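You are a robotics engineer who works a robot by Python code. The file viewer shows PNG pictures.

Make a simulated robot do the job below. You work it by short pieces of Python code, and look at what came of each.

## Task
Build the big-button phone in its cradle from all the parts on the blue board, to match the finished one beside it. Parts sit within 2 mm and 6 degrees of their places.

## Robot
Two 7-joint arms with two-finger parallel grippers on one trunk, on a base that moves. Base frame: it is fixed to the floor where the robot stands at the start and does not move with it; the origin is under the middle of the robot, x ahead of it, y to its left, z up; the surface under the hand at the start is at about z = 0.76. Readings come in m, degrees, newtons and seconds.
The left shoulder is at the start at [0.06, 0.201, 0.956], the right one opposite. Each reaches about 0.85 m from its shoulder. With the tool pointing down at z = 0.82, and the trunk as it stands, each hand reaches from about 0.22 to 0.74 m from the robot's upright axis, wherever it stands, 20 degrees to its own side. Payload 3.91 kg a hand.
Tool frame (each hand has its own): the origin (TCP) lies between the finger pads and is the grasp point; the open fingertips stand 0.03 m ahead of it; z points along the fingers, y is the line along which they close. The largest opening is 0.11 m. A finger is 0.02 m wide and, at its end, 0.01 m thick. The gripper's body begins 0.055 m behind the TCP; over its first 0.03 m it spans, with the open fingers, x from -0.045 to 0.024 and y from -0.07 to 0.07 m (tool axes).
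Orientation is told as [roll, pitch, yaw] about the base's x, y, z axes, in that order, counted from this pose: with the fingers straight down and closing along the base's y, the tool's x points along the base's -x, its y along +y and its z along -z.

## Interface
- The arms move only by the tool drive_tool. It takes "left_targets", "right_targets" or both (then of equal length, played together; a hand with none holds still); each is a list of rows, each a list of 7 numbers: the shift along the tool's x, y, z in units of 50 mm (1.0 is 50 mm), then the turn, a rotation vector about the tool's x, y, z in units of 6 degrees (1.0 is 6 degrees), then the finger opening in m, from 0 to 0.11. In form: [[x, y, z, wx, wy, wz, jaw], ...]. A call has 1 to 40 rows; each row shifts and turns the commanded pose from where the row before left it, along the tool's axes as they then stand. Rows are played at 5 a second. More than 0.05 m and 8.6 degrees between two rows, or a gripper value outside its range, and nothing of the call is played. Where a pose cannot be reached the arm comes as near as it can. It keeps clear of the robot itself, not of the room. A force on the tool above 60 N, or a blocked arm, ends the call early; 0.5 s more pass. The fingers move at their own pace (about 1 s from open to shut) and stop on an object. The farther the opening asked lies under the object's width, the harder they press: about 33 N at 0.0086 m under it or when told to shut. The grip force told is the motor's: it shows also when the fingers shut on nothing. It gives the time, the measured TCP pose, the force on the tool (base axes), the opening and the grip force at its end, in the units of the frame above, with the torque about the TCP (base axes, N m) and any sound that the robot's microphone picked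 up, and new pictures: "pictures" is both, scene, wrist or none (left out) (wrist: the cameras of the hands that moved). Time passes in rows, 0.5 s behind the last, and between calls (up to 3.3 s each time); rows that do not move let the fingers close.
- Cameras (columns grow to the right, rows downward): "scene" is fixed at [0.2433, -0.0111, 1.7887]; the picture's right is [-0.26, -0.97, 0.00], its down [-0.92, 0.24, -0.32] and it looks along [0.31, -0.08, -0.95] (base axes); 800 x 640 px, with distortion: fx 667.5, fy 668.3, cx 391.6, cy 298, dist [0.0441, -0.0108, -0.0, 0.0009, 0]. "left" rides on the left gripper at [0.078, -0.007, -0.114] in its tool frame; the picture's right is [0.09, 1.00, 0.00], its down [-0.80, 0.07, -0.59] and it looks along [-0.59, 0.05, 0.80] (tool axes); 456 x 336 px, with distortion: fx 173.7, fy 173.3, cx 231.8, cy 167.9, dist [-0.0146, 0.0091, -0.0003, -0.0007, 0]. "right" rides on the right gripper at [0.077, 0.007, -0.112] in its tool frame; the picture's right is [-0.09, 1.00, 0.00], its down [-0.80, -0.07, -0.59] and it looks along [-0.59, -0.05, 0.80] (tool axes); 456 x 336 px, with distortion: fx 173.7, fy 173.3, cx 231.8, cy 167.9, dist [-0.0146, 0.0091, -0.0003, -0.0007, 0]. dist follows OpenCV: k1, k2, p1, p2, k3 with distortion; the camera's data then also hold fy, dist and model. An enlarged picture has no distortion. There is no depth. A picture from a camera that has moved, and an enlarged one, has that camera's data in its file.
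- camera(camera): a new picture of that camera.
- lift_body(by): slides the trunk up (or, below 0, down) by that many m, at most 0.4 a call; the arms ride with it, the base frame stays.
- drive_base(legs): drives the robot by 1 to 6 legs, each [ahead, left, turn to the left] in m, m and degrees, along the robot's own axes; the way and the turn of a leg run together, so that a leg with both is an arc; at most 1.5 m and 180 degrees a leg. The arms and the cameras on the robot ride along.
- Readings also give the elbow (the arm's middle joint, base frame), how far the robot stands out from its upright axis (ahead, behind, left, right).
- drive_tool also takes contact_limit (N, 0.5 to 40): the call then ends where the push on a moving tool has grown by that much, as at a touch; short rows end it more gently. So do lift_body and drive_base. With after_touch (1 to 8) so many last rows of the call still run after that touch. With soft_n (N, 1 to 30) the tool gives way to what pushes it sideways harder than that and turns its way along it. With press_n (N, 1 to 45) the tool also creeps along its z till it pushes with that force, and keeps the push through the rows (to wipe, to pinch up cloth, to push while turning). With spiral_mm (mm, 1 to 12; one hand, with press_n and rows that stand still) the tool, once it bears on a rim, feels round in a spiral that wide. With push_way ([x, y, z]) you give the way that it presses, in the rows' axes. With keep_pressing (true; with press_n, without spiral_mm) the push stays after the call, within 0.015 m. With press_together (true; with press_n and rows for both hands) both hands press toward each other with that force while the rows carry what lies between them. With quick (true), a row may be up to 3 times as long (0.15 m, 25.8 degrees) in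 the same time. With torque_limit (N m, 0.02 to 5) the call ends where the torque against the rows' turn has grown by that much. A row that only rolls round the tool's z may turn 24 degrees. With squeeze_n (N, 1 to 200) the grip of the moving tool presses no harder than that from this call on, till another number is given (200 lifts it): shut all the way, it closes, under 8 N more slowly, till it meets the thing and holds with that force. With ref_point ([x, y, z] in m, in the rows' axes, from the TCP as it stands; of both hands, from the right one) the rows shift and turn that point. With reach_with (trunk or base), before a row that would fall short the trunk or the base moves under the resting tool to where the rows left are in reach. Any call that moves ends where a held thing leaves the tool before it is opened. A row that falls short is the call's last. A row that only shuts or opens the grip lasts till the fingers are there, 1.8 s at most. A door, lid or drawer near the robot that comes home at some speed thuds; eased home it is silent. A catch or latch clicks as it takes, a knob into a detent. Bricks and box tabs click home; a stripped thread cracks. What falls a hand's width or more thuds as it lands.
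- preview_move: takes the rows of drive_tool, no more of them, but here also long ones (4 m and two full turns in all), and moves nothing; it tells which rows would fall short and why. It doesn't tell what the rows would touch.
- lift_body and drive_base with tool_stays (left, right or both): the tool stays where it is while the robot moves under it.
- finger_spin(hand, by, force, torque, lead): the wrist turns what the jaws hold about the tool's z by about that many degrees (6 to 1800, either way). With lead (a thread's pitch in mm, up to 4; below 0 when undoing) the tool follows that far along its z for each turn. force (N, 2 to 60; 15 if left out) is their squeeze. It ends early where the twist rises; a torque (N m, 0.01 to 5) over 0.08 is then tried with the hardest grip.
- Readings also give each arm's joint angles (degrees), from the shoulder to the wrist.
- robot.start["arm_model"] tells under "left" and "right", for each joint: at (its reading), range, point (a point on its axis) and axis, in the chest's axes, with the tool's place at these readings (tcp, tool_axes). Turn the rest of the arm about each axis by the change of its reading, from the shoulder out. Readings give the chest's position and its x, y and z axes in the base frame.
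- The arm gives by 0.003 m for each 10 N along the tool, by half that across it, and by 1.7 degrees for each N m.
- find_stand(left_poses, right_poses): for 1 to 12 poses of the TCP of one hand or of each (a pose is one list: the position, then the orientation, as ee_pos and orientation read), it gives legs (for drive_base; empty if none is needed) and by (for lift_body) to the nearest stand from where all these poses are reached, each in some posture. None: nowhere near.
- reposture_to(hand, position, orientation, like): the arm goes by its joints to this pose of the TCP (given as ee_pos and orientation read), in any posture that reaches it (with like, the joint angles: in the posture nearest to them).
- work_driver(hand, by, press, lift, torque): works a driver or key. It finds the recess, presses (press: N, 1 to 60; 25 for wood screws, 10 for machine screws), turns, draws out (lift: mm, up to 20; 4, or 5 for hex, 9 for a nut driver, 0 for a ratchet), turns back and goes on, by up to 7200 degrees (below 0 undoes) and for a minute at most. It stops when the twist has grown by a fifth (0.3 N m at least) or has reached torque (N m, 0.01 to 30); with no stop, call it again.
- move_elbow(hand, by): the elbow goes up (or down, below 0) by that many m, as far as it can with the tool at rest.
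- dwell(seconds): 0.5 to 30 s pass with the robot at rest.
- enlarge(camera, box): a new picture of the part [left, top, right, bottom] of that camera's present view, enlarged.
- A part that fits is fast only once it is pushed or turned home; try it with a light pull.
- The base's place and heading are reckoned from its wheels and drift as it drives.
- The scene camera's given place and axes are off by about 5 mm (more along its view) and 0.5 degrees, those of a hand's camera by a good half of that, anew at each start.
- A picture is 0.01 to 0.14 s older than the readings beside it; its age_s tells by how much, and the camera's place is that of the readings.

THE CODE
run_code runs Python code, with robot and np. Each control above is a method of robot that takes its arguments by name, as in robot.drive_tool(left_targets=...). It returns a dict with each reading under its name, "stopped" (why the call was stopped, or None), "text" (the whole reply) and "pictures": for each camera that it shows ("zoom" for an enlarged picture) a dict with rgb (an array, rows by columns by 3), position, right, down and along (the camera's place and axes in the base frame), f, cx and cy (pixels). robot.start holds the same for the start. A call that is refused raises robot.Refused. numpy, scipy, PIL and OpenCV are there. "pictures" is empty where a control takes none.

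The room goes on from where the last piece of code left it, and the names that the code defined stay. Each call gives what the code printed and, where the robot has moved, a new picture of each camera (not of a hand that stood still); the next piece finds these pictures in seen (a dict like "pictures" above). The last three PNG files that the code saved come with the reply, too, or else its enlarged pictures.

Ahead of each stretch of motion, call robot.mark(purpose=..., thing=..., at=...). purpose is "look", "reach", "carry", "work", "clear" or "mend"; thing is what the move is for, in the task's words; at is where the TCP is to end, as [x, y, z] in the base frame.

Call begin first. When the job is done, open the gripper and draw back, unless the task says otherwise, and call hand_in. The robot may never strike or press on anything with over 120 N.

Request:
begin()

```text
The code runs in /workdir/runs/start0.
clock: 0.0
left_ee_pos: [0.4325, 0.1051, 1.1008]
left_orientation: [0.1, 0.0, 0.0]
left_contact_force: [0.5, -0.5, -1.1]
left_torque: [0.01, 0.05, 0.0]
left_width: 0.11
left_grip_force: 0.1
left_joint angles: [-28.5, 20.0, 1.4, 74.0, -17.9, 96.0, 29.6]
left_elbow: [0.1603, 0.2574, 1.272]
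right_ee_pos: [0.3926, -0.2103, 1.0706]
right_orientation: [0.0, 0.1, 0.1]
right_contact_force: [-0.3, 0.3, -0.2]
right_torque: [-0.01, 0.01, -0.01]
right_width: 0.1101
right_grip_force: 0.0
right_joint angles: [-10.9, 6.1, 6.9, 89.8, -19.8, 90.5, 18.7]
right_elbow: [0.094, -0.3092, 1.2738]
trunk travel left (down, up): [-0.4, 0.19]
robot x, y, heading: [0.0003, 0.0035, 0.1]
stands out: [0.484, 0.287, 0.334, 0.382]
chest position: [0.0014, 0.0003, 0.9559]
chest axes: [[1.0, 0.0, -0.0015], [0.0, 1.0, 0.0003], [0.0015, -0.0003, 1.0]]
at 0 s; pictures: scene, right, left
```

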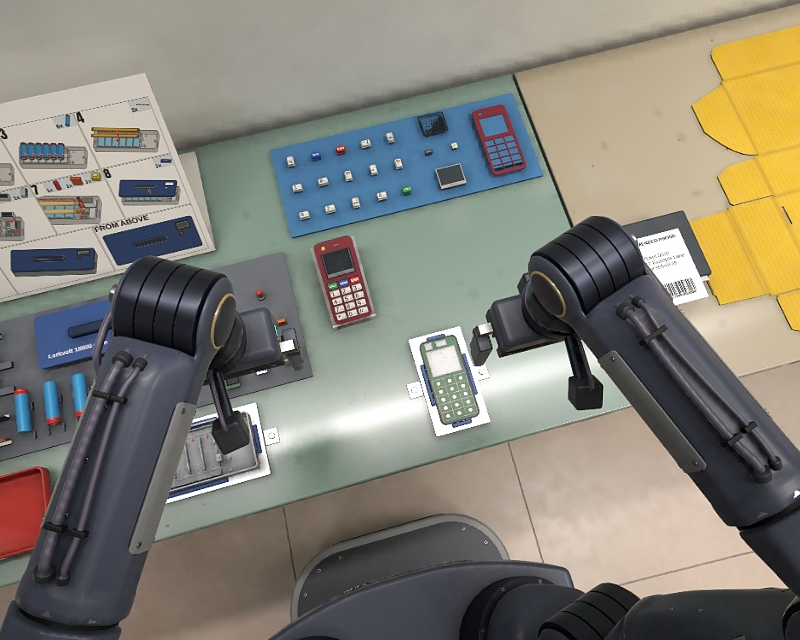

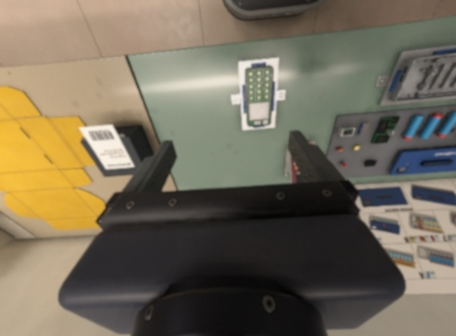

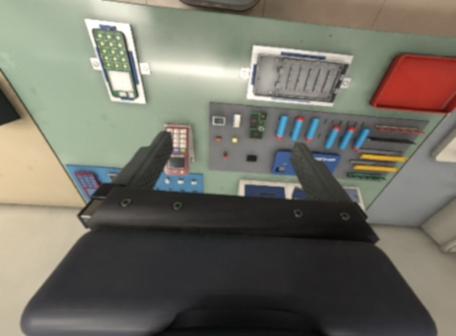

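```python
from PIL import Image
import pickle
print(robot.start.keys())
print(robot.start['arm_model'])
def save(p,n): Image.fromarray(p['rgb']).save(n)
Z={}
for n,b in dict(board=[260,80,560,250],fin=[290,225,400,335],cradle=[390,320,510,440]).items():
    r=robot.enlarge(camera='scene',box=b)
    p=r['pictures']['zoom'];Z[n]=p
    print(n,p['rgb'].shape,{k:v for k,v in p.items() if k!='rgb'})
    save(p,n+'.png')
```

```text
dict_keys(['stopped', 'text', 'clock', 'left_ee_pos', 'left_orientation', 'left_contact_force', 'left_torque', 'left_width', 'left_grip_force', 'left_joint angles', 'left_elbow', 'right_ee_pos', 'right_orientation', 'right_contact_force', 'right_torque', 'right_width', 'right_grip_force', 'right_joint angles', 'right_elbow', 'trunk travel left (down, up)', 'robot x, y, heading', 'stands out', 'chest position', 'chest axes', 'pictures', 'arm_model'])
{'left': {'at': [-28.55, 19.99, 1.44, 74.0, -17.93, 96.0, 29.62], 'range': [[-129.0, 129.0], [-84.0, 118.0], [-147.0, 147.0], [2.0, 152.0], [-164.0, 164.0], [-115.0, 115.0], [-172.0, 172.0]], 'point': [[0.0588, 0.1464, -0.1509], [0.0586, 0.2017, 0.0003], [0.0889, 0.2188, 0.0955], [0.1596, 0.2588, 0.3177], [0.2459, 0.2097, 0.3284], [0.4293, 0.1055, 0.351], [0.4295, 0.1055, 0.281]], 'axis': [[-0.0014, 0.3432, 0.9393], [0.4784, 0.8251, -0.3007], [-0.2989, -0.169, -0.9392], [0.4989, 0.8113, -0.3048], [-0.8644, 0.4914, -0.1068], [0.4941, 0.8694, 0.0015], [-0.0027, -0.0002, 1.0]], 'slides': [False, False, False, False, False, False, False], 'tcp': [0.4298, 0.1055, 0.146], 'tool_axes': [[-1.0, -0.0003, -0.0027], [-0.0003, 1.0, 0.0002], [0.0027, 0.0002, -1.0]]}, 'right': {'at': [-10.87, 6.11, 6.86, 89.76, -19.79, 90.47, 18.66], 'range': [[-129.0, 129.0], [-84.0, 118.0], [-147.0, 147.0], [2.0, 152.0], [-164.0,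 164.0], [-115.0, 115.0], [-172.0, 172.0]], 'point': [[0.0588, -0.146, -0.1508], [0.0586, -0.2011, 0.0004], [0.069, -0.2338, 0.0958], [0.0934, -0.3099, 0.3185], [0.188, -0.278, 0.3195], [0.389, -0.2101, 0.3216], [0.3892, -0.2101, 0.2516]], 'axis': [[0.0014, 0.3426, -0.9395], [-0.1891, 0.9226, 0.3362], [0.1031, -0.3219, 0.9412], [-0.3043, 0.8906, 0.3379], [0.9474, 0.3199, 0.01], [-0.3199, 0.9474, -0.0007], [0.0019, -0.0001, -1.0]], 'slides': [False, False, False, False, False, False, False], 'tcp': [0.3894, -0.2101, 0.1166], 'tool_axes': [[-1.0, -0.0001, -0.0019], [-0.0001, 1.0, -0.0001], [0.0019, -0.0001, -1.0]]}}
board (640, 800, 3) {'position': array([ 0.2433, -0.0111,  1.7887]), 'right': array([-0.2551, -0.9669,  0.    ]), 'down': array([-0.9174,  0.242 , -0.316 ]), 'along': array([ 0.3055, -0.0806, -0.9488]), 'f': 1784.7, 'cx': 351.3, 'cy': 673.5, 'age_s': 0.041}
fin (640, 800, 3) {'position': array([ 0.2433, -0.0111,  1.7887]), 'right': array([-0.2551, -0.9669,  0.    ]), 'down': array([-0.9174,  0.242 , -0.316 ]), 'along': array([ 0.3055, -0.0806, -0.9488]), 'f': 3890.6, 'cx': 671.3, 'cy': 424.8, 'age_s': 0.041}
cradle (640, 800, 3) {'position': array([ 0.2433, -0.0111,  1.7887]), 'right': array([-0.2551, -0.9669,  0.    ]), 'down': array([-0.9174,  0.242 , -0.316 ]), 'along': array([ 0.3055, -0.0806, -0.9488]), 'f': 3572.5, 'cx': 88.1, 'cy': -117.5, 'age_s': 0.041}
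at 0 s; pictures: board.png, fin.png, cradle.png
```

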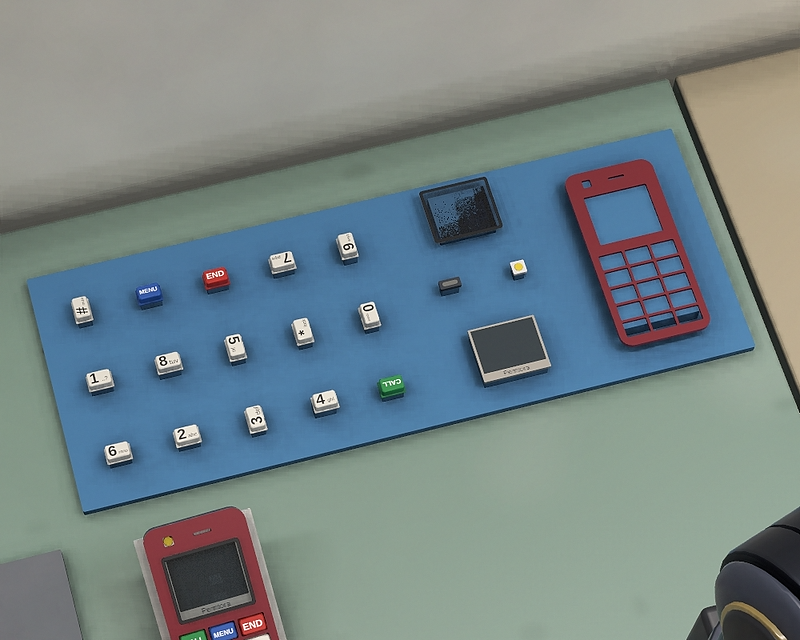

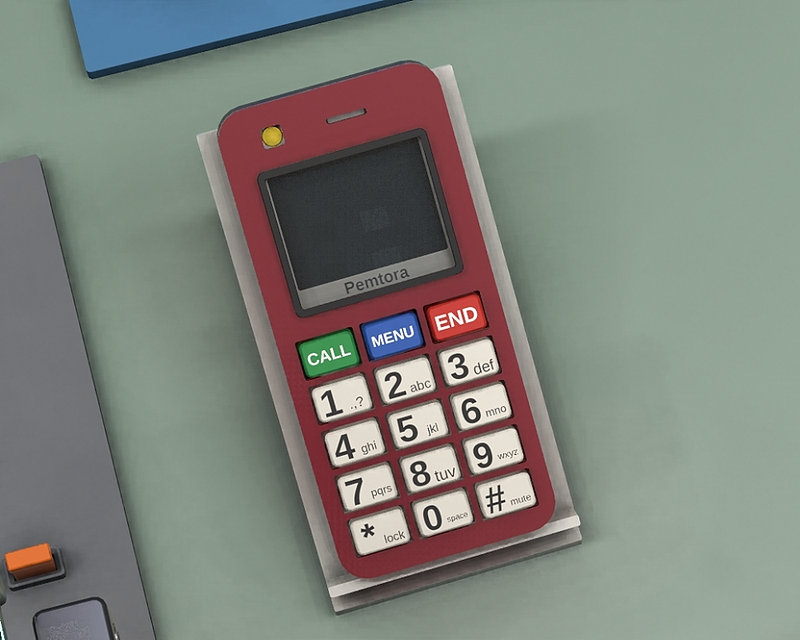

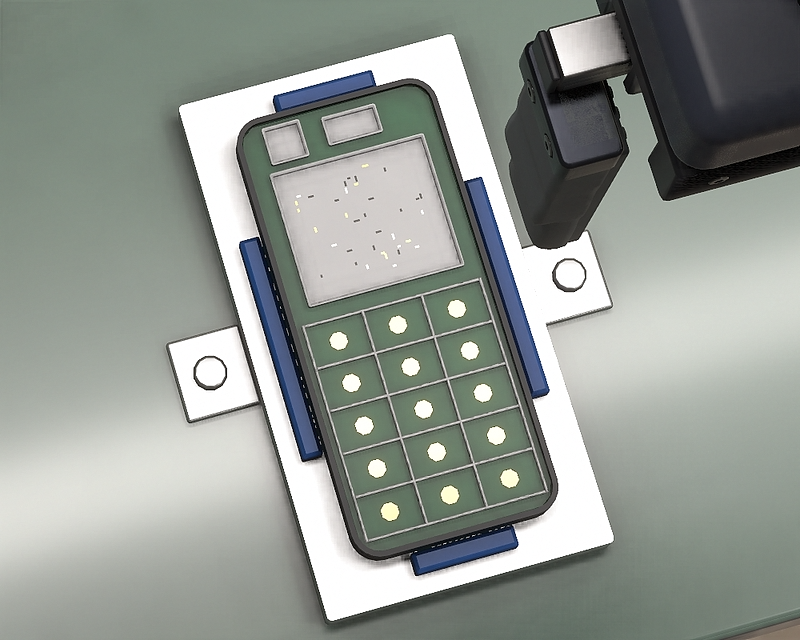

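```python
for n,b in dict(k1=[275,135,375,230],k2=[345,115,445,210],k3=[405,95,545,205]).items():
    r=robot.enlarge(camera='scene',box=b)
    p=r['pictures']['zoom'];Z[n]=p
    print(n,p['rgb'].shape,{k:v for k,v in p.items() if k!='rgb'})
    save(p,n+'.png')
```

```text
k1 (640, 800, 3) {'position': array([ 0.2433, -0.0111,  1.7887]), 'right': array([-0.2551, -0.9669,  0.    ]), 'down': array([-0.9174,  0.242 , -0.316 ]), 'along': array([ 0.3055, -0.0806, -0.9488]), 'f': 4517.0, 'cx': 850.0, 'cy': 1098.6, 'age_s': 0.041}
k2 (640, 800, 3) {'position': array([ 0.2433, -0.0111,  1.7887]), 'right': array([-0.2551, -0.9669,  0.    ]), 'down': array([-0.9174,  0.242 , -0.316 ]), 'along': array([ 0.3055, -0.0806, -0.9488]), 'f': 4525.1, 'cx': 377.1, 'cy': 1234.9, 'age_s': 0.041}
k3 (640, 800, 3) {'position': array([ 0.2433, -0.0111,  1.7887]), 'right': array([-0.2551, -0.9669,  0.    ]), 'down': array([-0.9174,  0.242 , -0.316 ]), 'along': array([ 0.3055, -0.0806, -0.9488]), 'f': 3826.1, 'cx': -76.2, 'cy': 1163.7, 'age_s': 0.041}
at 0 s; pictures: k1.png, k2.png, k3.png
```

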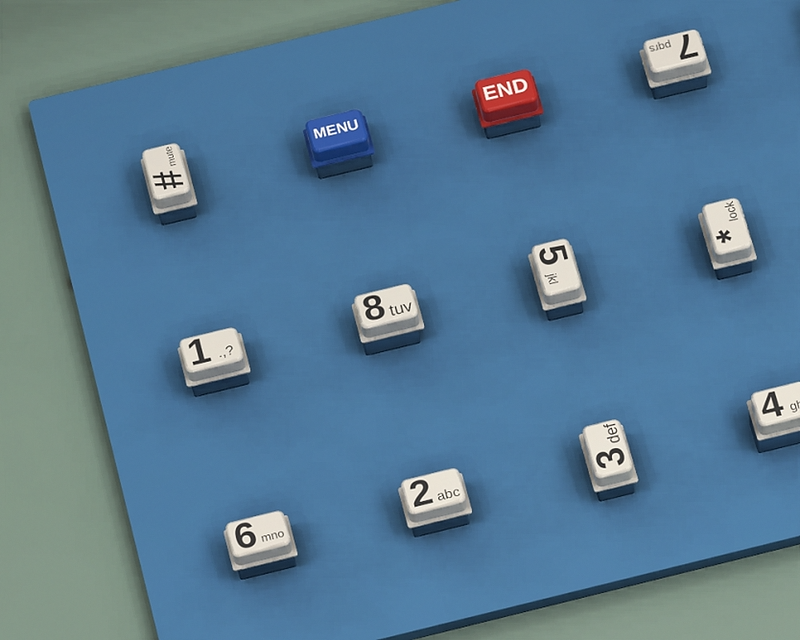

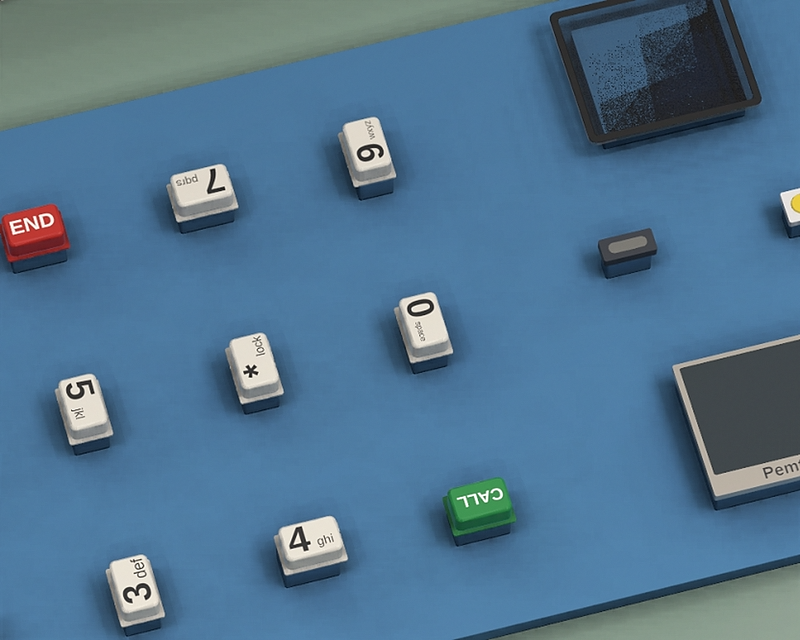

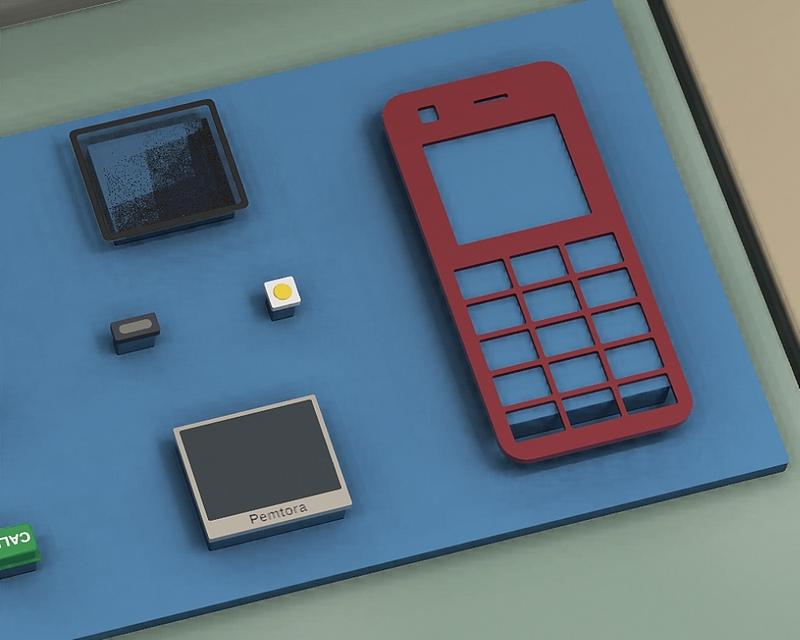

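```python
for n,(c,b) in dict(rc=('right',[215,50,305,135]),lc=('left',[75,15,165,105]),lf=('left',[140,115,220,195])).items():
    r=robot.enlarge(camera=c,box=b)
    p=r['pictures']['zoom'];Z[n]=p
    print(n,p['rgb'].shape,{k:v for k,v in p.items() if k!='rgb'})
    save(p,n+'.png')
for k,p in robot.start['pictures'].items(): print(k,{k:v for k,v in p.items() if k!='rgb'})
print(robot.start['text'])
```

```text
rc (334, 456, 3) {'position': array([ 0.3157, -0.2038,  1.1834]), 'right': array([8.830e-02, 9.961e-01, 6.000e-04]), 'down': array([ 0.8017, -0.0715,  0.5934]), 'along': array([ 0.5912, -0.0518, -0.8049]), 'f': 675.5, 'cx': 117.2, 'cy': 462.1, 'age_s': 0.041}
lc (334, 456, 3) {'position': array([0.3551, 0.0976, 1.2146]), 'right': array([-8.700e-02,  9.962e-01, -1.000e-04]), 'down': array([0.8005, 0.0699, 0.5952]), 'along': array([ 0.5929,  0.0517, -0.8036]), 'f': 639.4, 'cx': 640.9, 'cy': 566.7, 'age_s': 0.031}
lf (334, 456, 3) {'position': array([0.3551, 0.0976, 1.2146]), 'right': array([-8.700e-02,  9.962e-01, -1.000e-04]), 'down': array([0.8005, 0.0699, 0.5952]), 'along': array([ 0.5929,  0.0517, -0.8036]), 'f': 721.7, 'cx': 443.6, 'cy': 220.8, 'age_s': 0.031}
scene {'position': array([ 0.2433, -0.0111,  1.7887]), 'right': array([-0.2551, -0.9669,  0.    ]), 'down': array([-0.9174,  0.242 , -0.316 ]), 'along': array([ 0.3055, -0.0806, -0.9488]), 'f': 667.5, 'cx': 391.6, 'cy': 298.0, 'fy': 668.3, 'dist': array([ 0.0441, -0.0108, -0.    ,  0.0009,  0.    ]), 'model': 'radial', 'age_s': 0.041}
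right {'position': array([ 0.3157, -0.2038,  1.1834]), 'right': array([8.830e-02, 9.961e-01, 6.000e-04]), 'down': array([ 0.8017, -0.0715,  0.5934]), 'along': array([ 0.5912, -0.0518, -0.8049]), 'f': 173.7, 'cx': 231.8, 'cy': 167.9, 'fy': 173.3, 'dist': array([-0.0146,  0.0091, -0.0003, -0.0007,  0.    ]), 'model': 'radial', 'age_s': 0.041}
left {'position': array([0.3551, 0.0976, 1.2146]), 'right': array([-8.700e-02,  9.962e-01, -1.000e-04]), 'down': array([0.8005, 0.0699, 0.5952]), 'along': array([ 0.5929,  0.0517, -0.8036]), 'f': 173.7, 'cx': 231.8, 'cy': 167.9, 'fy': 173.3, 'dist': array([-0.0146,  0.0091, -0.0003, -0.0007,  0.    ]), 'model': 'radial', 'age_s': 0.031}
clock: 0.0
left_ee_pos: [0.4325, 0.1051, 1.1008]
left_orientation: [0.1, 0.0, 0.0]
left_contact_force: [0.5, -0.5, -1.1]
left_torque: [0.01, 0.05, 0.0]
left_width: 0.11
left_grip_force: 0.1
left_joint angles: [-28.5, 20.0, 1.4, 74.0, -17.9, 96.0, 29.6]
left_elbow: [0.1603, 0.2574, 1.272]
right_ee_pos: [0.3926, -0.2103, 1.0706]
right_orientation: [0.0, 0.1, 0.1]
right_contact_force: [-0.3, 0.3, -0.2]
right_torque: [-0.01, 0.01, -0.01]
right_width: 0.1101
right_grip_force: 0.0
right_joint angles: [-10.9, 6.1, 6.9, 89.8, -19.8, 90.5, 18.7]
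right_elbow: [0.094, -0.3092, 1.2738]
trunk travel left (down, up): [-0.4, 0.19]
robot x, y, heading: [0.0003, 0.0035, 0.1]
stands out: [0.484, 0.287, 0.334, 0.382]
chest position: [0.0014, 0.0003, 0.9559]
chest axes: [[1.0, 0.0, -0.0015], [0.0, 1.0, 0.0003], [0.0015, -0.0003, 1.0]]
at 0 s; pictures: rc.png, lc.png, lf.png
```

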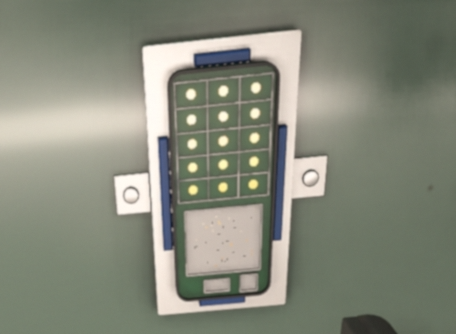

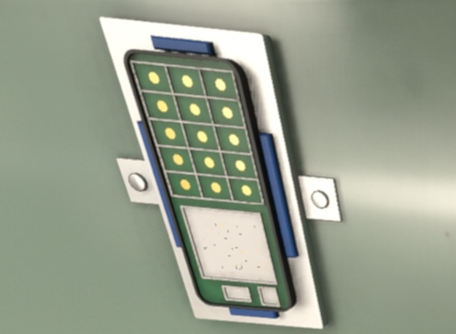

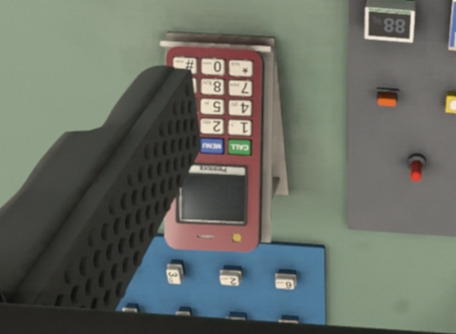

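```python
import cv2
from scipy.spatial.transform import Rotation as Rot
from scipy.optimize import least_squares
def ray(p,u,v):
    if 'dist' in p:
        K=np.array([[p['f'],0,p['cx']],[0,p['fy'],p['cy']],[0,0,1]])
        a,b=cv2.undistortPoints(np.array([[[u,v]]],float),K,np.array(p['dist'],float))[0,0]
    else:
        a,b=(u-p['cx'])/p['f'],(v-p['cy'])/p['f']
    d=a*np.array(p['right'])+b*np.array(p['down'])+np.array(p['along'])
    return np.array(p['position'],float),d/np.linalg.norm(d)
def onz(p,u,v,z):
    o,d=ray(p,u,v); return o+d*(z-o[2])/d[2]
def proj(p,X):
    X=np.atleast_2d(X)-np.array(p['position'])
    c=np.c_[X@p['right'],X@p['down'],X@p['along']]
    if 'dist' in p:
        K=np.array([[p['f'],0,p['cx']],[0,p['fy'],p['cy']],[0,0,1]])
        return cv2.projectPoints(c,np.zeros(3),np.zeros(3),K,np.array(p['dist'],float))[0][:,0]
    return np.c_[c[:,0]/c[:,2]*p['f']+p['cx'],c[:,1]/c[:,2]*p['f']+p['cy']]
def tri(obs):
    A=np.zeros((3,3));b=np.zeros(3)
    R=[ray(*o) for o in obs]
    for o,d in R:
        M=np.eye(3)-np.outer(d,d);A+=M;b+=M@o
    X=np.linalg.solve(A,b)
    return X,[np.linalg.norm(np.cross(X-o,d)) for o,d in R]
def blob(p,u,v,r):
    im=p['rgb'].astype(float)
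    u=int(round(u));v=int(round(v))
    w=im[v-r:v+r+1,u-r:u+r+1,0]
    t=(np.percentile(w,97)+np.percentile(w,30))/2
    m=(w>t).astype(np.uint8)
    n,l=cv2.connectedComponents(m)
    m=l==l[r,r]
    ys,xs=np.nonzero(m)
    return np.array([xs.mean()+u-r,ys.mean()+v-r])
np.set_printoptions(precision=4,suppress=True,linewidth=160)
# rows from top (CALL row) to bottom ; columns left to right as the phone reads
S=[[(338,341),(398,324),(457,308)],[(351,383),(410,367),(470,350)],[(364,425),(423,409),(483,393)],[(377,468),(436,452),(496,436)],[(390,511),(450,495),(509,478)]]
Rr=[[(253,184),(223,187),(193,190)],[(254,162),(223,164),(192,167)],[(254,138),(223,141),(192,144)],[(255,113),(223,116),(191,119)],[(255,88),(223,91),(191,94)]]
Ll=[[(246,190),(216,187),(185,184)],[(240,166),(209,163),(178,159)],[(234,140),(202,136),(170,133)],[(227,113),(195,109),(162,106)],[(220,85),(187,81),(154,78)]]
D0={}
for i in range(5):
  for j in range(3):
    s=blob(Z['cradle'],*S[i][j],15);r=blob(Z['rc'],*Rr[i][j],9);l=blob(Z['lc'],*Ll[i][j],9)
    D0[i,j]=(s,r,l)
    X,e=tri([(Z['rc'],*r),(Z['lc'],*l)])
    X2,e2=tri([(Z['rc'],*r),(Z['lc'],*l),(Z['cradle'],*s)])
    print(i,j,X,np.array(e),X2,np.array(e2),onz(Z['cradle'],*s,X[2]))
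```

```text
0 0 [ 0.4234 -0.1341  0.773 ] [0.0013 0.0013] [ 0.4214 -0.1332  0.7735] [0.0033 0.0006 0.0039] [ 0.4179 -0.1315  0.773 ]
0 1 [ 0.4234 -0.1516  0.7734] [0.0013 0.0013] [ 0.4214 -0.1507  0.774 ] [0.0033 0.0005 0.0038] [ 0.418  -0.1492  0.7734]
0 2 [ 0.4233 -0.169   0.7739] [0.0013 0.0013] [ 0.4214 -0.1681  0.7745] [0.0031 0.0005 0.0036] [ 0.418  -0.1669  0.7739]
1 0 [ 0.4108 -0.1341  0.7731] [0.0014 0.0014] [ 0.4089 -0.1332  0.7733] [0.0034 0.0005 0.004 ] [ 0.4052 -0.1316  0.7731]
1 1 [ 0.4108 -0.1516  0.7734] [0.0015 0.0015] [ 0.4089 -0.1507  0.7737] [0.0034 0.0004 0.0038] [ 0.4053 -0.1493  0.7734]
1 2 [ 0.4107 -0.169   0.774 ] [0.0014 0.0014] [ 0.4089 -0.1682  0.7744] [0.0033 0.0004 0.0037] [ 0.4054 -0.167   0.774 ]
2 0 [ 0.3982 -0.1342  0.773 ] [0.0016 0.0016] [ 0.3964 -0.1334  0.773 ] [0.0036 0.0005 0.004 ] [ 0.3925 -0.1318  0.773 ]
2 1 [ 0.3983 -0.1517  0.7736] [0.0016 0.0016] [ 0.3964 -0.1509  0.7737] [0.0036 0.0005 0.004 ] [ 0.3926 -0.1494  0.7736]
2 2 [ 0.3981 -0.1689  0.7743] [0.0015 0.0015] [ 0.3963 -0.1682  0.7745] [0.0034 0.0004 0.0038] [ 0.3926 -0.1671  0.7743]
3 0 [ 0.3858 -0.1343  0.7731] [0.0018 0.0018] [ 0.3839 -0.1335  0.7728] [0.0039 0.0005 0.0042] [ 0.3799 -0.1319  0.7731]
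3 1 [ 0.3858 -0.1517  0.7736] [0.0018 0.0018] [ 0.3839 -0.151   0.7734] [0.0038 0.0004 0.004 ] [ 0.38   -0.1496  0.7736]
3 2 [ 0.3858 -0.169   0.7741] [0.0017 0.0017] [ 0.3839 -0.1684  0.774 ] [0.0037 0.0003 0.0039] [ 0.3801 -0.1672  0.7741]
4 0 [ 0.3733 -0.1342  0.7732] [0.0019 0.0019] [ 0.3713 -0.1335  0.7726] [0.004  0.0005 0.0042] [ 0.3672 -0.132   0.7732]
4 1 [ 0.3732 -0.1517  0.7737] [0.0019 0.0019] [ 0.3713 -0.1511  0.7732] [0.0039 0.0004 0.0041] [ 0.3673 -0.1497  0.7737]
4 2 [ 0.3732 -0.169   0.7743] [0.0019 0.0019] [ 0.3713 -0.1685  0.7739] [0.0039 0.0003 0.004 ] [ 0.3674 -0.1673  0.7743]
at 0 s; pictures: none, as the robot has not moved
```

```python
for n,b in dict(f1=[308,230,368,285],f2=[318,275,380,330],c1=[412,328,478,385]).items():
    r=robot.enlarge(camera='scene',box=b)
    p=r['pictures']['zoom'];Z[n]=p
    print(n,p['rgb'].shape,p['f'])
    save(p,n+'.png')
```

```text
f1 (640, 800, 3) 7787.4
f2 (640, 800, 3) 7775.3
c1 (640, 800, 3) 7508.0
at 0 s; pictures: f1.png, f2.png, c1.png
```

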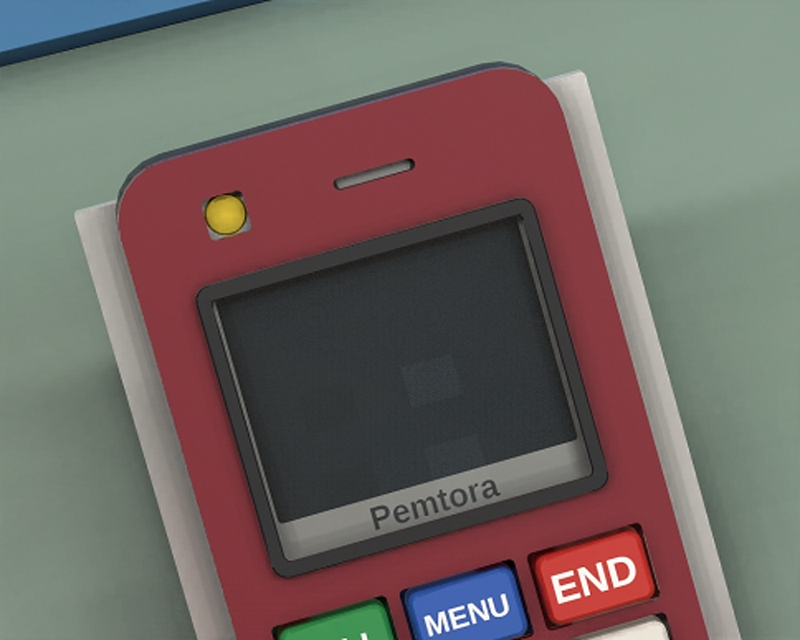

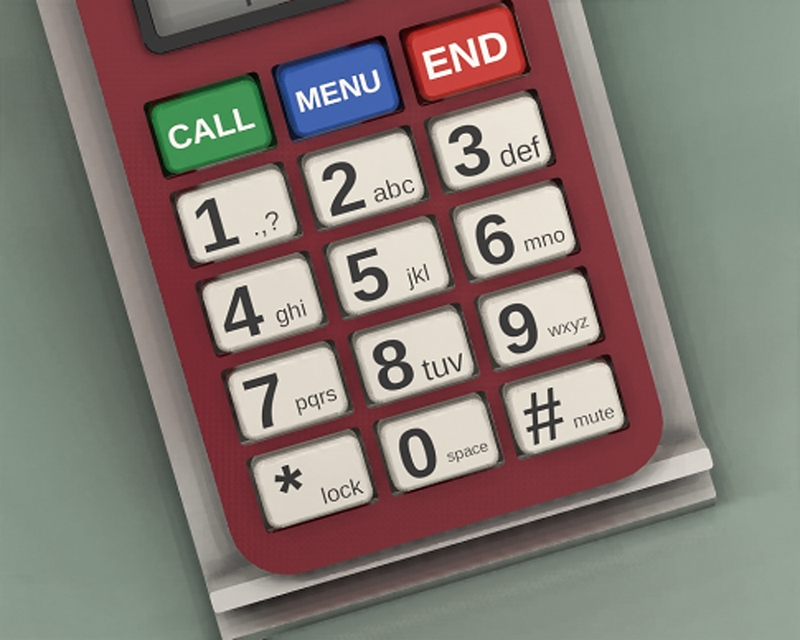

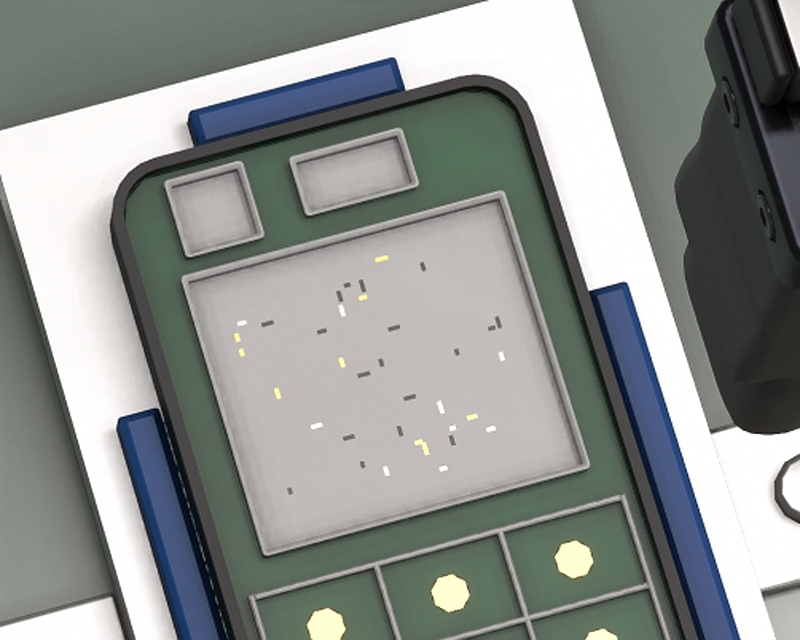

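```python
for n,b in dict(lens=[410,105,470,163],disp=[425,150,480,198],cover=[465,100,540,180]).items():
    r=robot.enlarge(camera='scene',box=b)
    p=r['pictures']['zoom'];Z[n]=p
    print(n,p['rgb'].shape,p['f'])
    save(p,n+'.png')
```

```text
lens (640, 800, 3) 7419.3
disp (640, 800, 3) 8937.4
cover (640, 800, 3) 5372.0
at 0 s; pictures: lens.png, disp.png, cover.png
```

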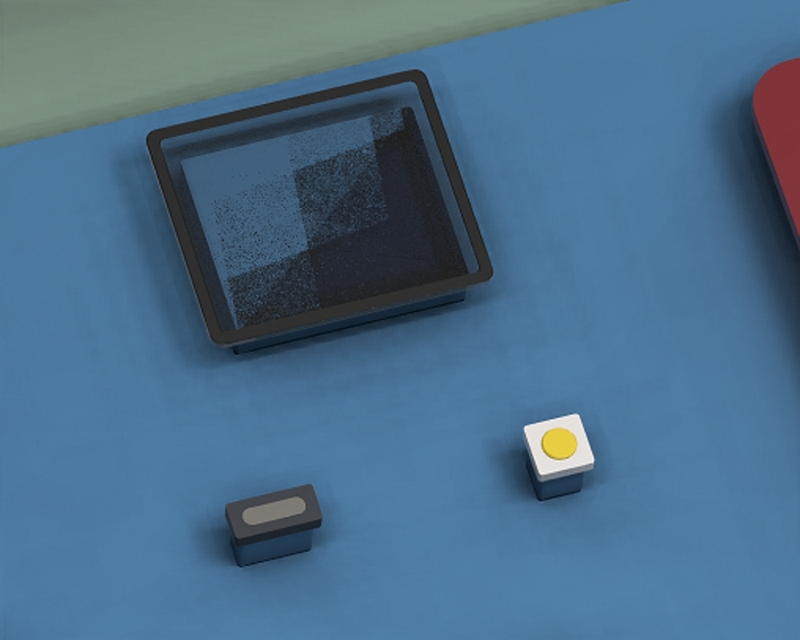

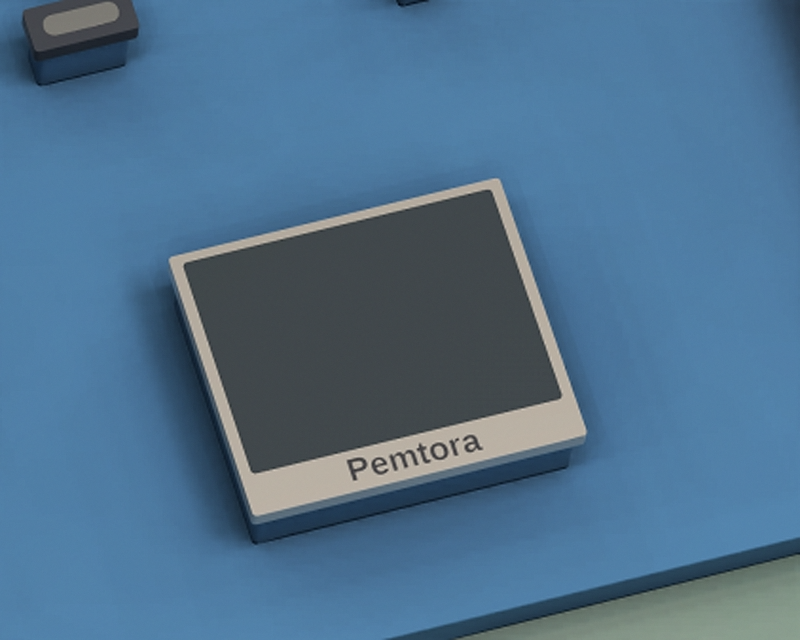

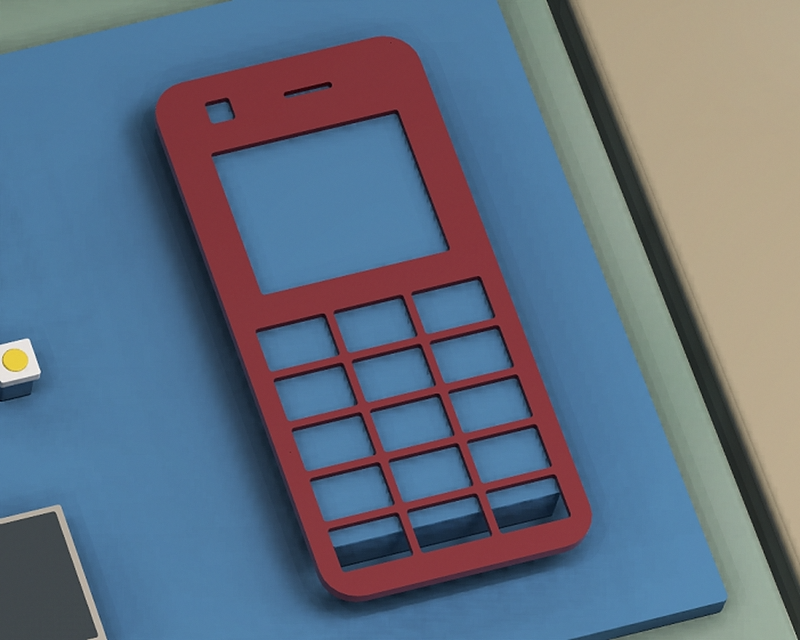

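```python
def ortho(p,c,z,hw,hh,res=0.0001,grid=0.005):
    # picture up = +x, picture right = -y ; centre c=(x,y)
    W=int(2*hw/res);H=int(2*hh/res)
    jj,ii=np.meshgrid(np.arange(W),np.arange(H))
    X=np.c_[(c[0]-(ii-H/2)*res).ravel(),(c[1]-(jj-W/2)*res).ravel(),np.full(W*H,z)]
    uv=proj(p,X).reshape(H,W,2).astype(np.float32)
    im=cv2.remap(p['rgb'],uv[...,0],uv[...,1],cv2.INTER_CUBIC)
    if grid:
        for x in np.arange(np.ceil((c[0]-hh)/grid)*grid,c[0]+hh,grid):
            i=int(round(H/2-(x-c[0])/res)); cv2.line(im,(0,i),(8,i),(255,255,0),1); cv2.putText(im,'%.0f'%(x*1000),(10,i+4),0,0.35,(255,255,0),1)
        for y in np.arange(np.ceil((c[1]-hw)/grid)*grid,c[1]+hw,grid):
            j=int(round(W/2-(y-c[1])/res)); cv2.line(im,(j,0),(j,8),(255,255,0),1); cv2.putText(im,'%.0f'%(y*1000),(j-12,20),0,0.35,(255,255,0),1)
    return im
def sv(im,n): Image.fromarray(im).save(n)
sv(ortho(Z['cradle'],(0.42,-0.1495),0.7735,0.045,0.075,0.000125),'o1.png')
for n,(u,v) in {'6':(258,536),'2':(433,493),'3':(607,452)}.items():
    uv={'6':(285,279),'2':(231,276),'3':(175,272)}[n]
    print(n,tri([(Z['k1'],u,v),(Z['lf'],*uv)]))
print(onz(Z['cover'],372,320,0.775))
c=onz(Z['cover'],372,320,0.775)
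sv(ortho(Z['cover'],c[:2],0.775,0.045,0.075,0.000125),'o2.png')
c=onz(Z['board'],400,300,0.775)
sv(ortho(Z['board'],c[:2],0.775,0.23,0.09,0.0003,0.02),'o3.png')
```

```text
6 (array([0.7453, 0.0056, 0.7799]), [np.float64(0.0012358691926259082), np.float64(0.0012358691926259854)])
2 (array([ 0.7468, -0.0381,  0.7783]), [np.float64(0.0005788070123369546), np.float64(0.0005788070123367497)])
3 (array([ 0.7469, -0.0823,  0.7778]), [np.float64(0.0005806548270268156), np.float64(0.0005806548270269624)])
[ 0.8004 -0.3501  0.775 ]
at 0 s; pictures: o1.png, o2.png, o3.png
```

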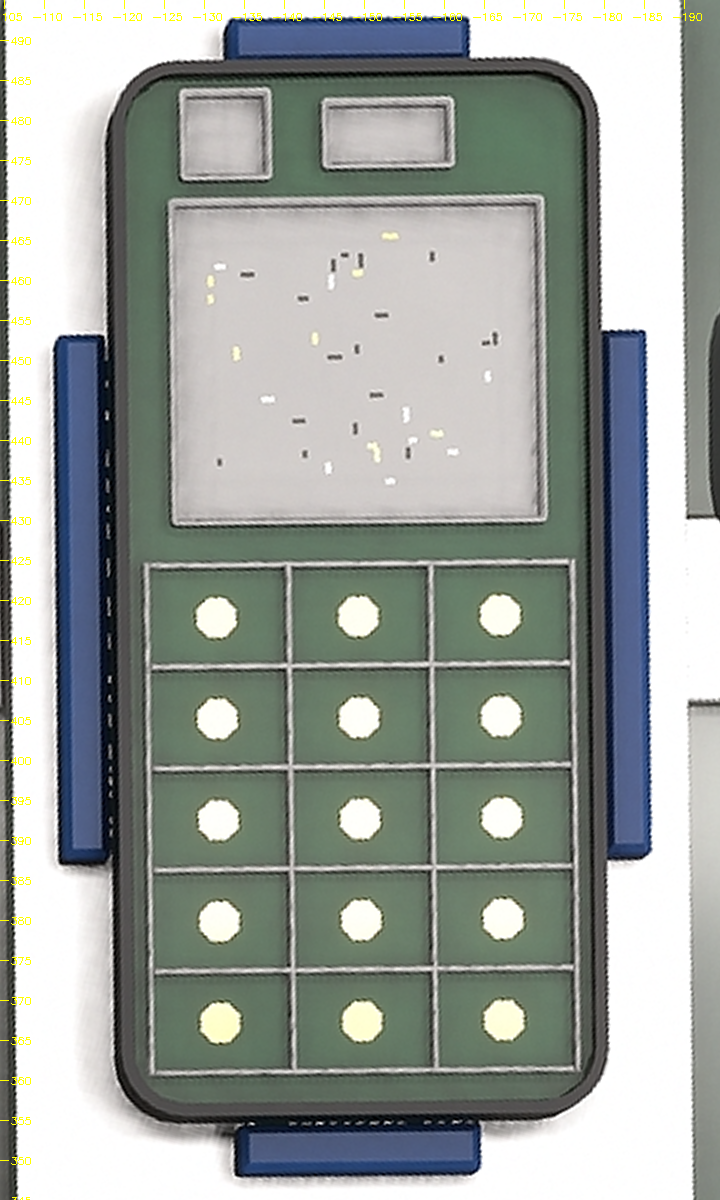

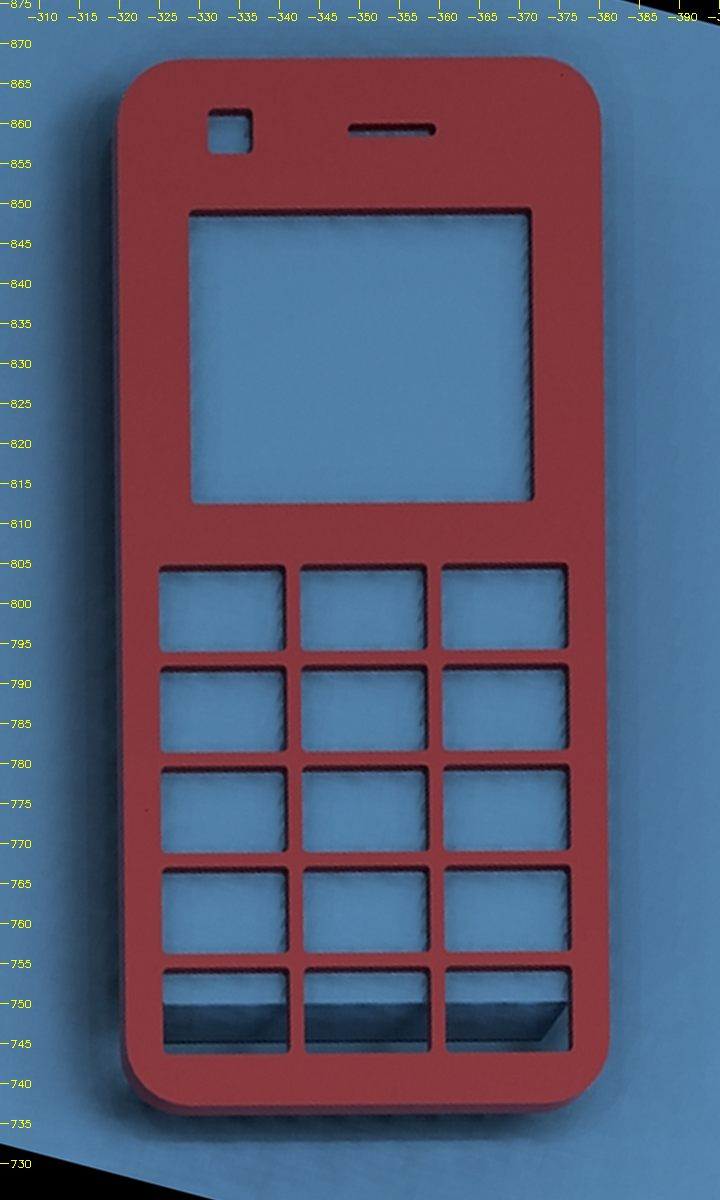

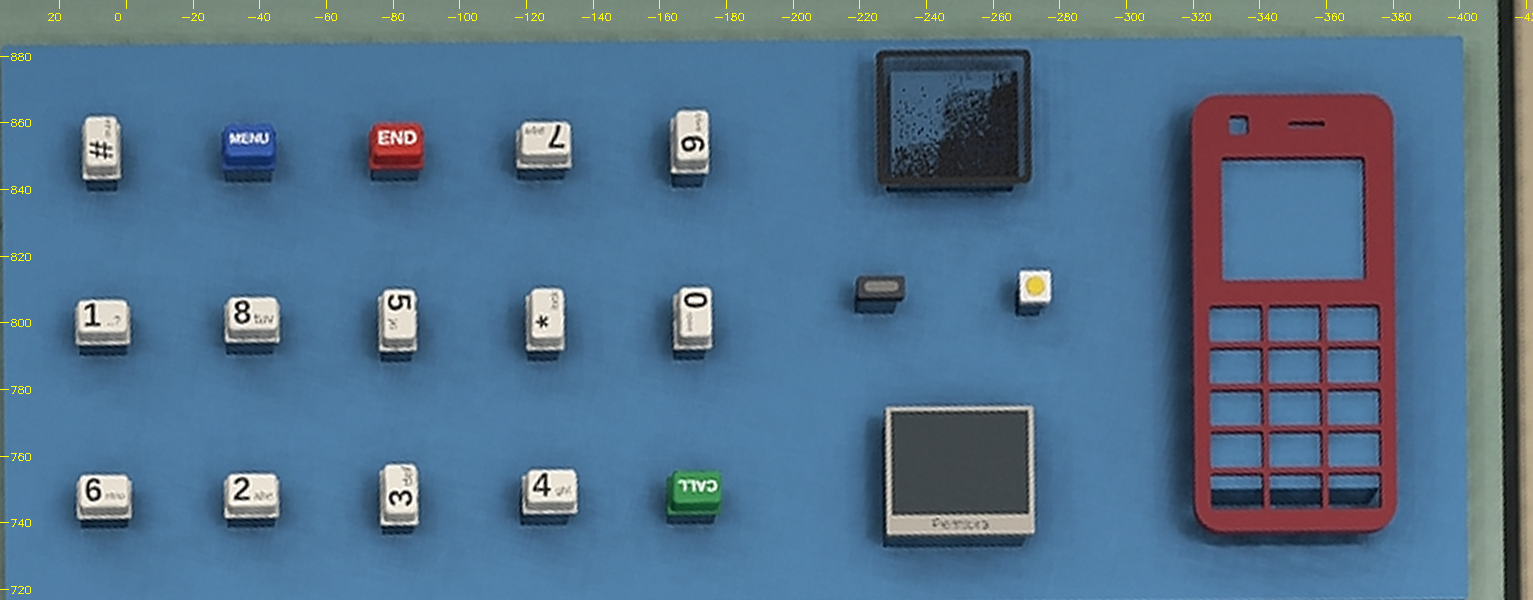

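```python
sc=robot.start['pictures']['scene'];lp=robot.start['pictures']['left'];rp=robot.start['pictures']['right']
for uv in [(160,538),(400,472),(520,437),(620,407)]: print('edge',onz(sc,*uv,0.76))
for uv in [(440,515),(300,600),(505,550)]: print('base',onz(sc,*uv,0.25),onz(sc,*uv,0.0))
for uv in [(450,562),(570,570),(330,605)]: print('chest',onz(sc,*uv,1.0),onz(sc,*uv,1.1))
print('led fin',tri([(Z['fin'],272,136),(Z['lf'],237,238)]))
print('star fin',tri([(Z['fin'],380,531),(Z['lf'],240,68)]))
poses=[[0.853,0.007,0.808,0,0,90],[0.853,-0.037,0.808,0,0,0],[0.862,-0.248,0.805,0,0,0],[0.803,-0.35,0.803,0,0,0],[0.372,-0.134,0.805,0,0,0],[0.372,-0.169,0.805,0,0,0],[0.48,-0.134,0.805,0,0,0],[0.853,0.007,0.85,0,0,90]]
print(robot.find_stand(right_poses=poses))
for n,(c,b) in dict(a=('right',[180,0,360,60]),b=('scene',[260,480,620,640]),c=('right',[130,120,200,200])).items():
    r=robot.enlarge(camera=c,box=b);save(r['pictures']['zoom'],n+'.png')
```

```text
edge [0.3081 0.3166 0.76  ]
edge [ 0.3073 -0.0409  0.76  ]
edge [ 0.3108 -0.2298  0.76  ]
edge [ 0.3155 -0.3916  0.76  ]
base [ 0.2296 -0.1166  0.25  ] [ 0.2274 -0.1338  0.    ]
base [0.1436 0.214  0.25  ] [0.1274 0.2506 0.    ]
base [ 0.1267 -0.2316  0.25  ] [ 0.1078 -0.2674  0.    ]
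chest [ 0.187  -0.0622  1.    ] [ 0.1942 -0.0557  1.1   ]
chest [ 0.1469 -0.1861  1.    ] [ 0.1591 -0.1639  1.1   ]
chest [0.1792 0.0742 1.    ] [0.1873 0.0634 1.1   ]
led fin (array([ 0.6496, -0.0101,  0.8491]), [np.float64(0.00048328079902820216), np.float64(0.00048328079902815993)])
star fin (array([ 0.554 , -0.0121,  0.7993]), [np.float64(0.0012981456138676096), np.float64(0.0012981456138674672)])
{'stopped': None, 'text': 'legs: [[0.225, 0.075, 0.0], [0.0, 0.0, 60.0]]\nby: -0.1', 'legs': [[0.225, 0.075, 0.0], [0.0, 0.0, 60.0]], 'by': -0.1, 'pictures': {}}
at 0 s; pictures: scene, a.png, b.png, c.png
```

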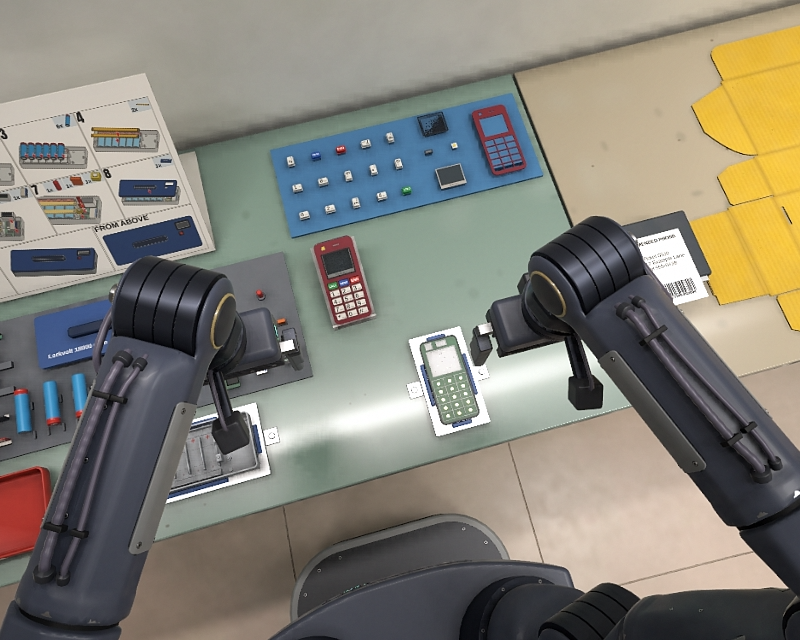

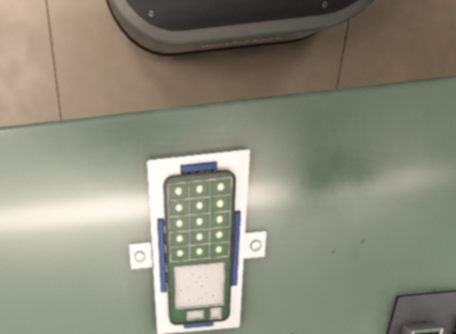

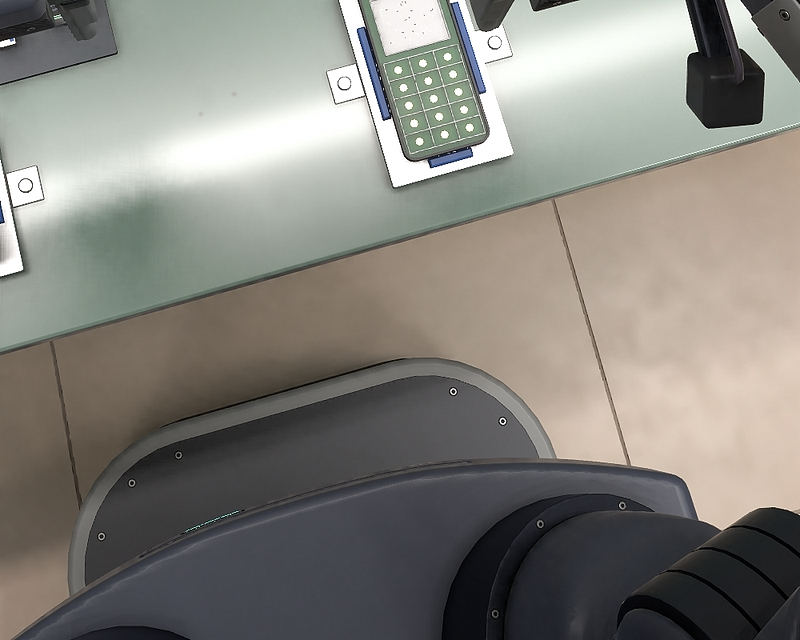

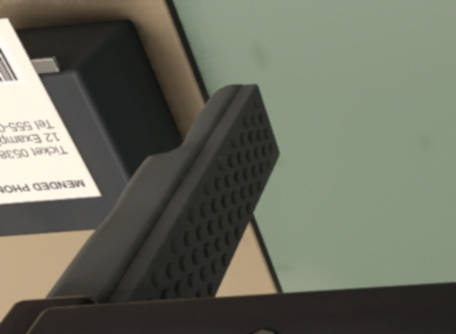

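```python
pb=robot.enlarge(camera='scene',box=[260,480,620,640])['pictures']['zoom']
for s in [0,0.04,0.08,0.16]:
    X=np.array([0.0602,-0.146,0.805])+s*np.array([0,-0.3426,0.9395]);print(s,proj(pb,X))
for z in [0.75,0.8,0.85,0.9]:
    print(z,[onz(pb,*uv,z)[:2].round(3).tolist() for uv in [(20,638),(150,545),(300,488),(450,460),(560,459),(680,474),(695,515)]])
def Rtool(rpy):
    return Rot.from_euler('xyz',rpy,degrees=True).as_matrix()@np.diag([-1,1,-1.])
def long_row(p0,R0,p1,R1,jaw):
    return list(R0.T@(np.array(p1)-p0)/0.05)+list(Rot.from_matrix(R0.T@R1).as_rotvec(degrees=True)/6)+[jaw]
p0=np.array(robot.start['right_ee_pos']);R0=Rtool(robot.start['right_orientation'])
for p1,o in [([0.15,-0.02,0.8],[0,0,0]),([0.70,-0.2,0.808],[0,0,0]),([0.72,-0.2,0.808],[0,0,0]),([0.23,-0.2,0.808],[0,0,0]),([0.2,-0.35,0.808],[0,0,0])]:
    r=robot.preview_move(right_targets=[long_row(p0,R0,p1,Rtool(o),0.03)])
    print(p1,r)
```

```text
0 [[591.2813 628.9385]]
0.04 [[626.5323 632.7252]]
0.08 [[664.7569 636.8313]]
0.16 [[751.7709 646.1784]]
0.75 [[0.136, 0.194], [0.168, 0.103], [0.176, 0.002], [0.167, -0.096], [0.15, -0.165], [0.121, -0.238], [0.096, -0.239]]
0.8 [[0.142, 0.184], [0.171, 0.098], [0.179, 0.002], [0.171, -0.092], [0.154, -0.158], [0.127, -0.227], [0.103, -0.228]]
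0.85 [[0.147, 0.174], [0.175, 0.092], [0.182, 0.001], [0.175, -0.088], [0.159, -0.151], [0.133, -0.216], [0.11, -0.217]]
0.9 [[0.152, 0.165], [0.179, 0.087], [0.186, 0.0], [0.178, -0.084], [0.163, -0.143], [0.139, -0.205], [0.117, -0.206]]
[0.15, -0.02, 0.8] {'stopped': None, 'text': "right hand would fall short: row 1 (row 1: the arm would meet the robot's body; short by 0.038 m and 0.0 degrees; the last pose is in reach with the trunk moved by -0.05 m; with reach_with the robot looks for a place from which the rows are in reach)", 'right hand would fall short': "row 1 (row 1: the arm would meet the robot's body; short by 0.038 m and 0.0 degrees; the last pose is in reach with the trunk moved by -0.05 m; with reach_with the robot looks for a place from which the rows are in reach)", 'pictures': {}}
[0.7, -0.2, 0.808] {'stopped': None, 'text': 'every row is in reach', 'every row is in reach': '', 'pictures': {}}
[0.72, -0.2, 0.808] {'stopped': None, 'text': 'right hand would fall short: row 1 (row 1: joint 4 at its end (1 is at the shoulder); short by 0.014 m and 0.0 degrees; no clear posture reaches the last pose from here; it does with the base 0.1 m ahead and 0.0 to the left; it does with the tool turned by [21.0, -21.0, 0.0] degrees about the base axes; with reach_with the robot looks for a place from which the rows are in reach)', 'right hand would fall short': 'row 1 (row 1: joint 4 at its end (1 is at the shoulder); short by 0.014 m and 0.0 degrees; no clear posture reaches the last pose from here; it does with the base 0.1 m ahead and 0.0 to the left; it does with the tool turned by [21.0, -21.0, 0.0] degrees about the base axes; with reach_with the robot looks for a place from which the rows are in reach)', 'pictures': {}}
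[0.23, -0.2, 0.808] {'stopped': None, 'text': 'every row is in reach', 'every row is in reach': '', 'pictures': {}}
[0.2, -0.35, 0.808] {'stopped': None, 'text': 'every row is in reach', 'every row is in reach': '', 'pictures': {}}
at 0 s; pictures: scene, 022_zoom.png
```

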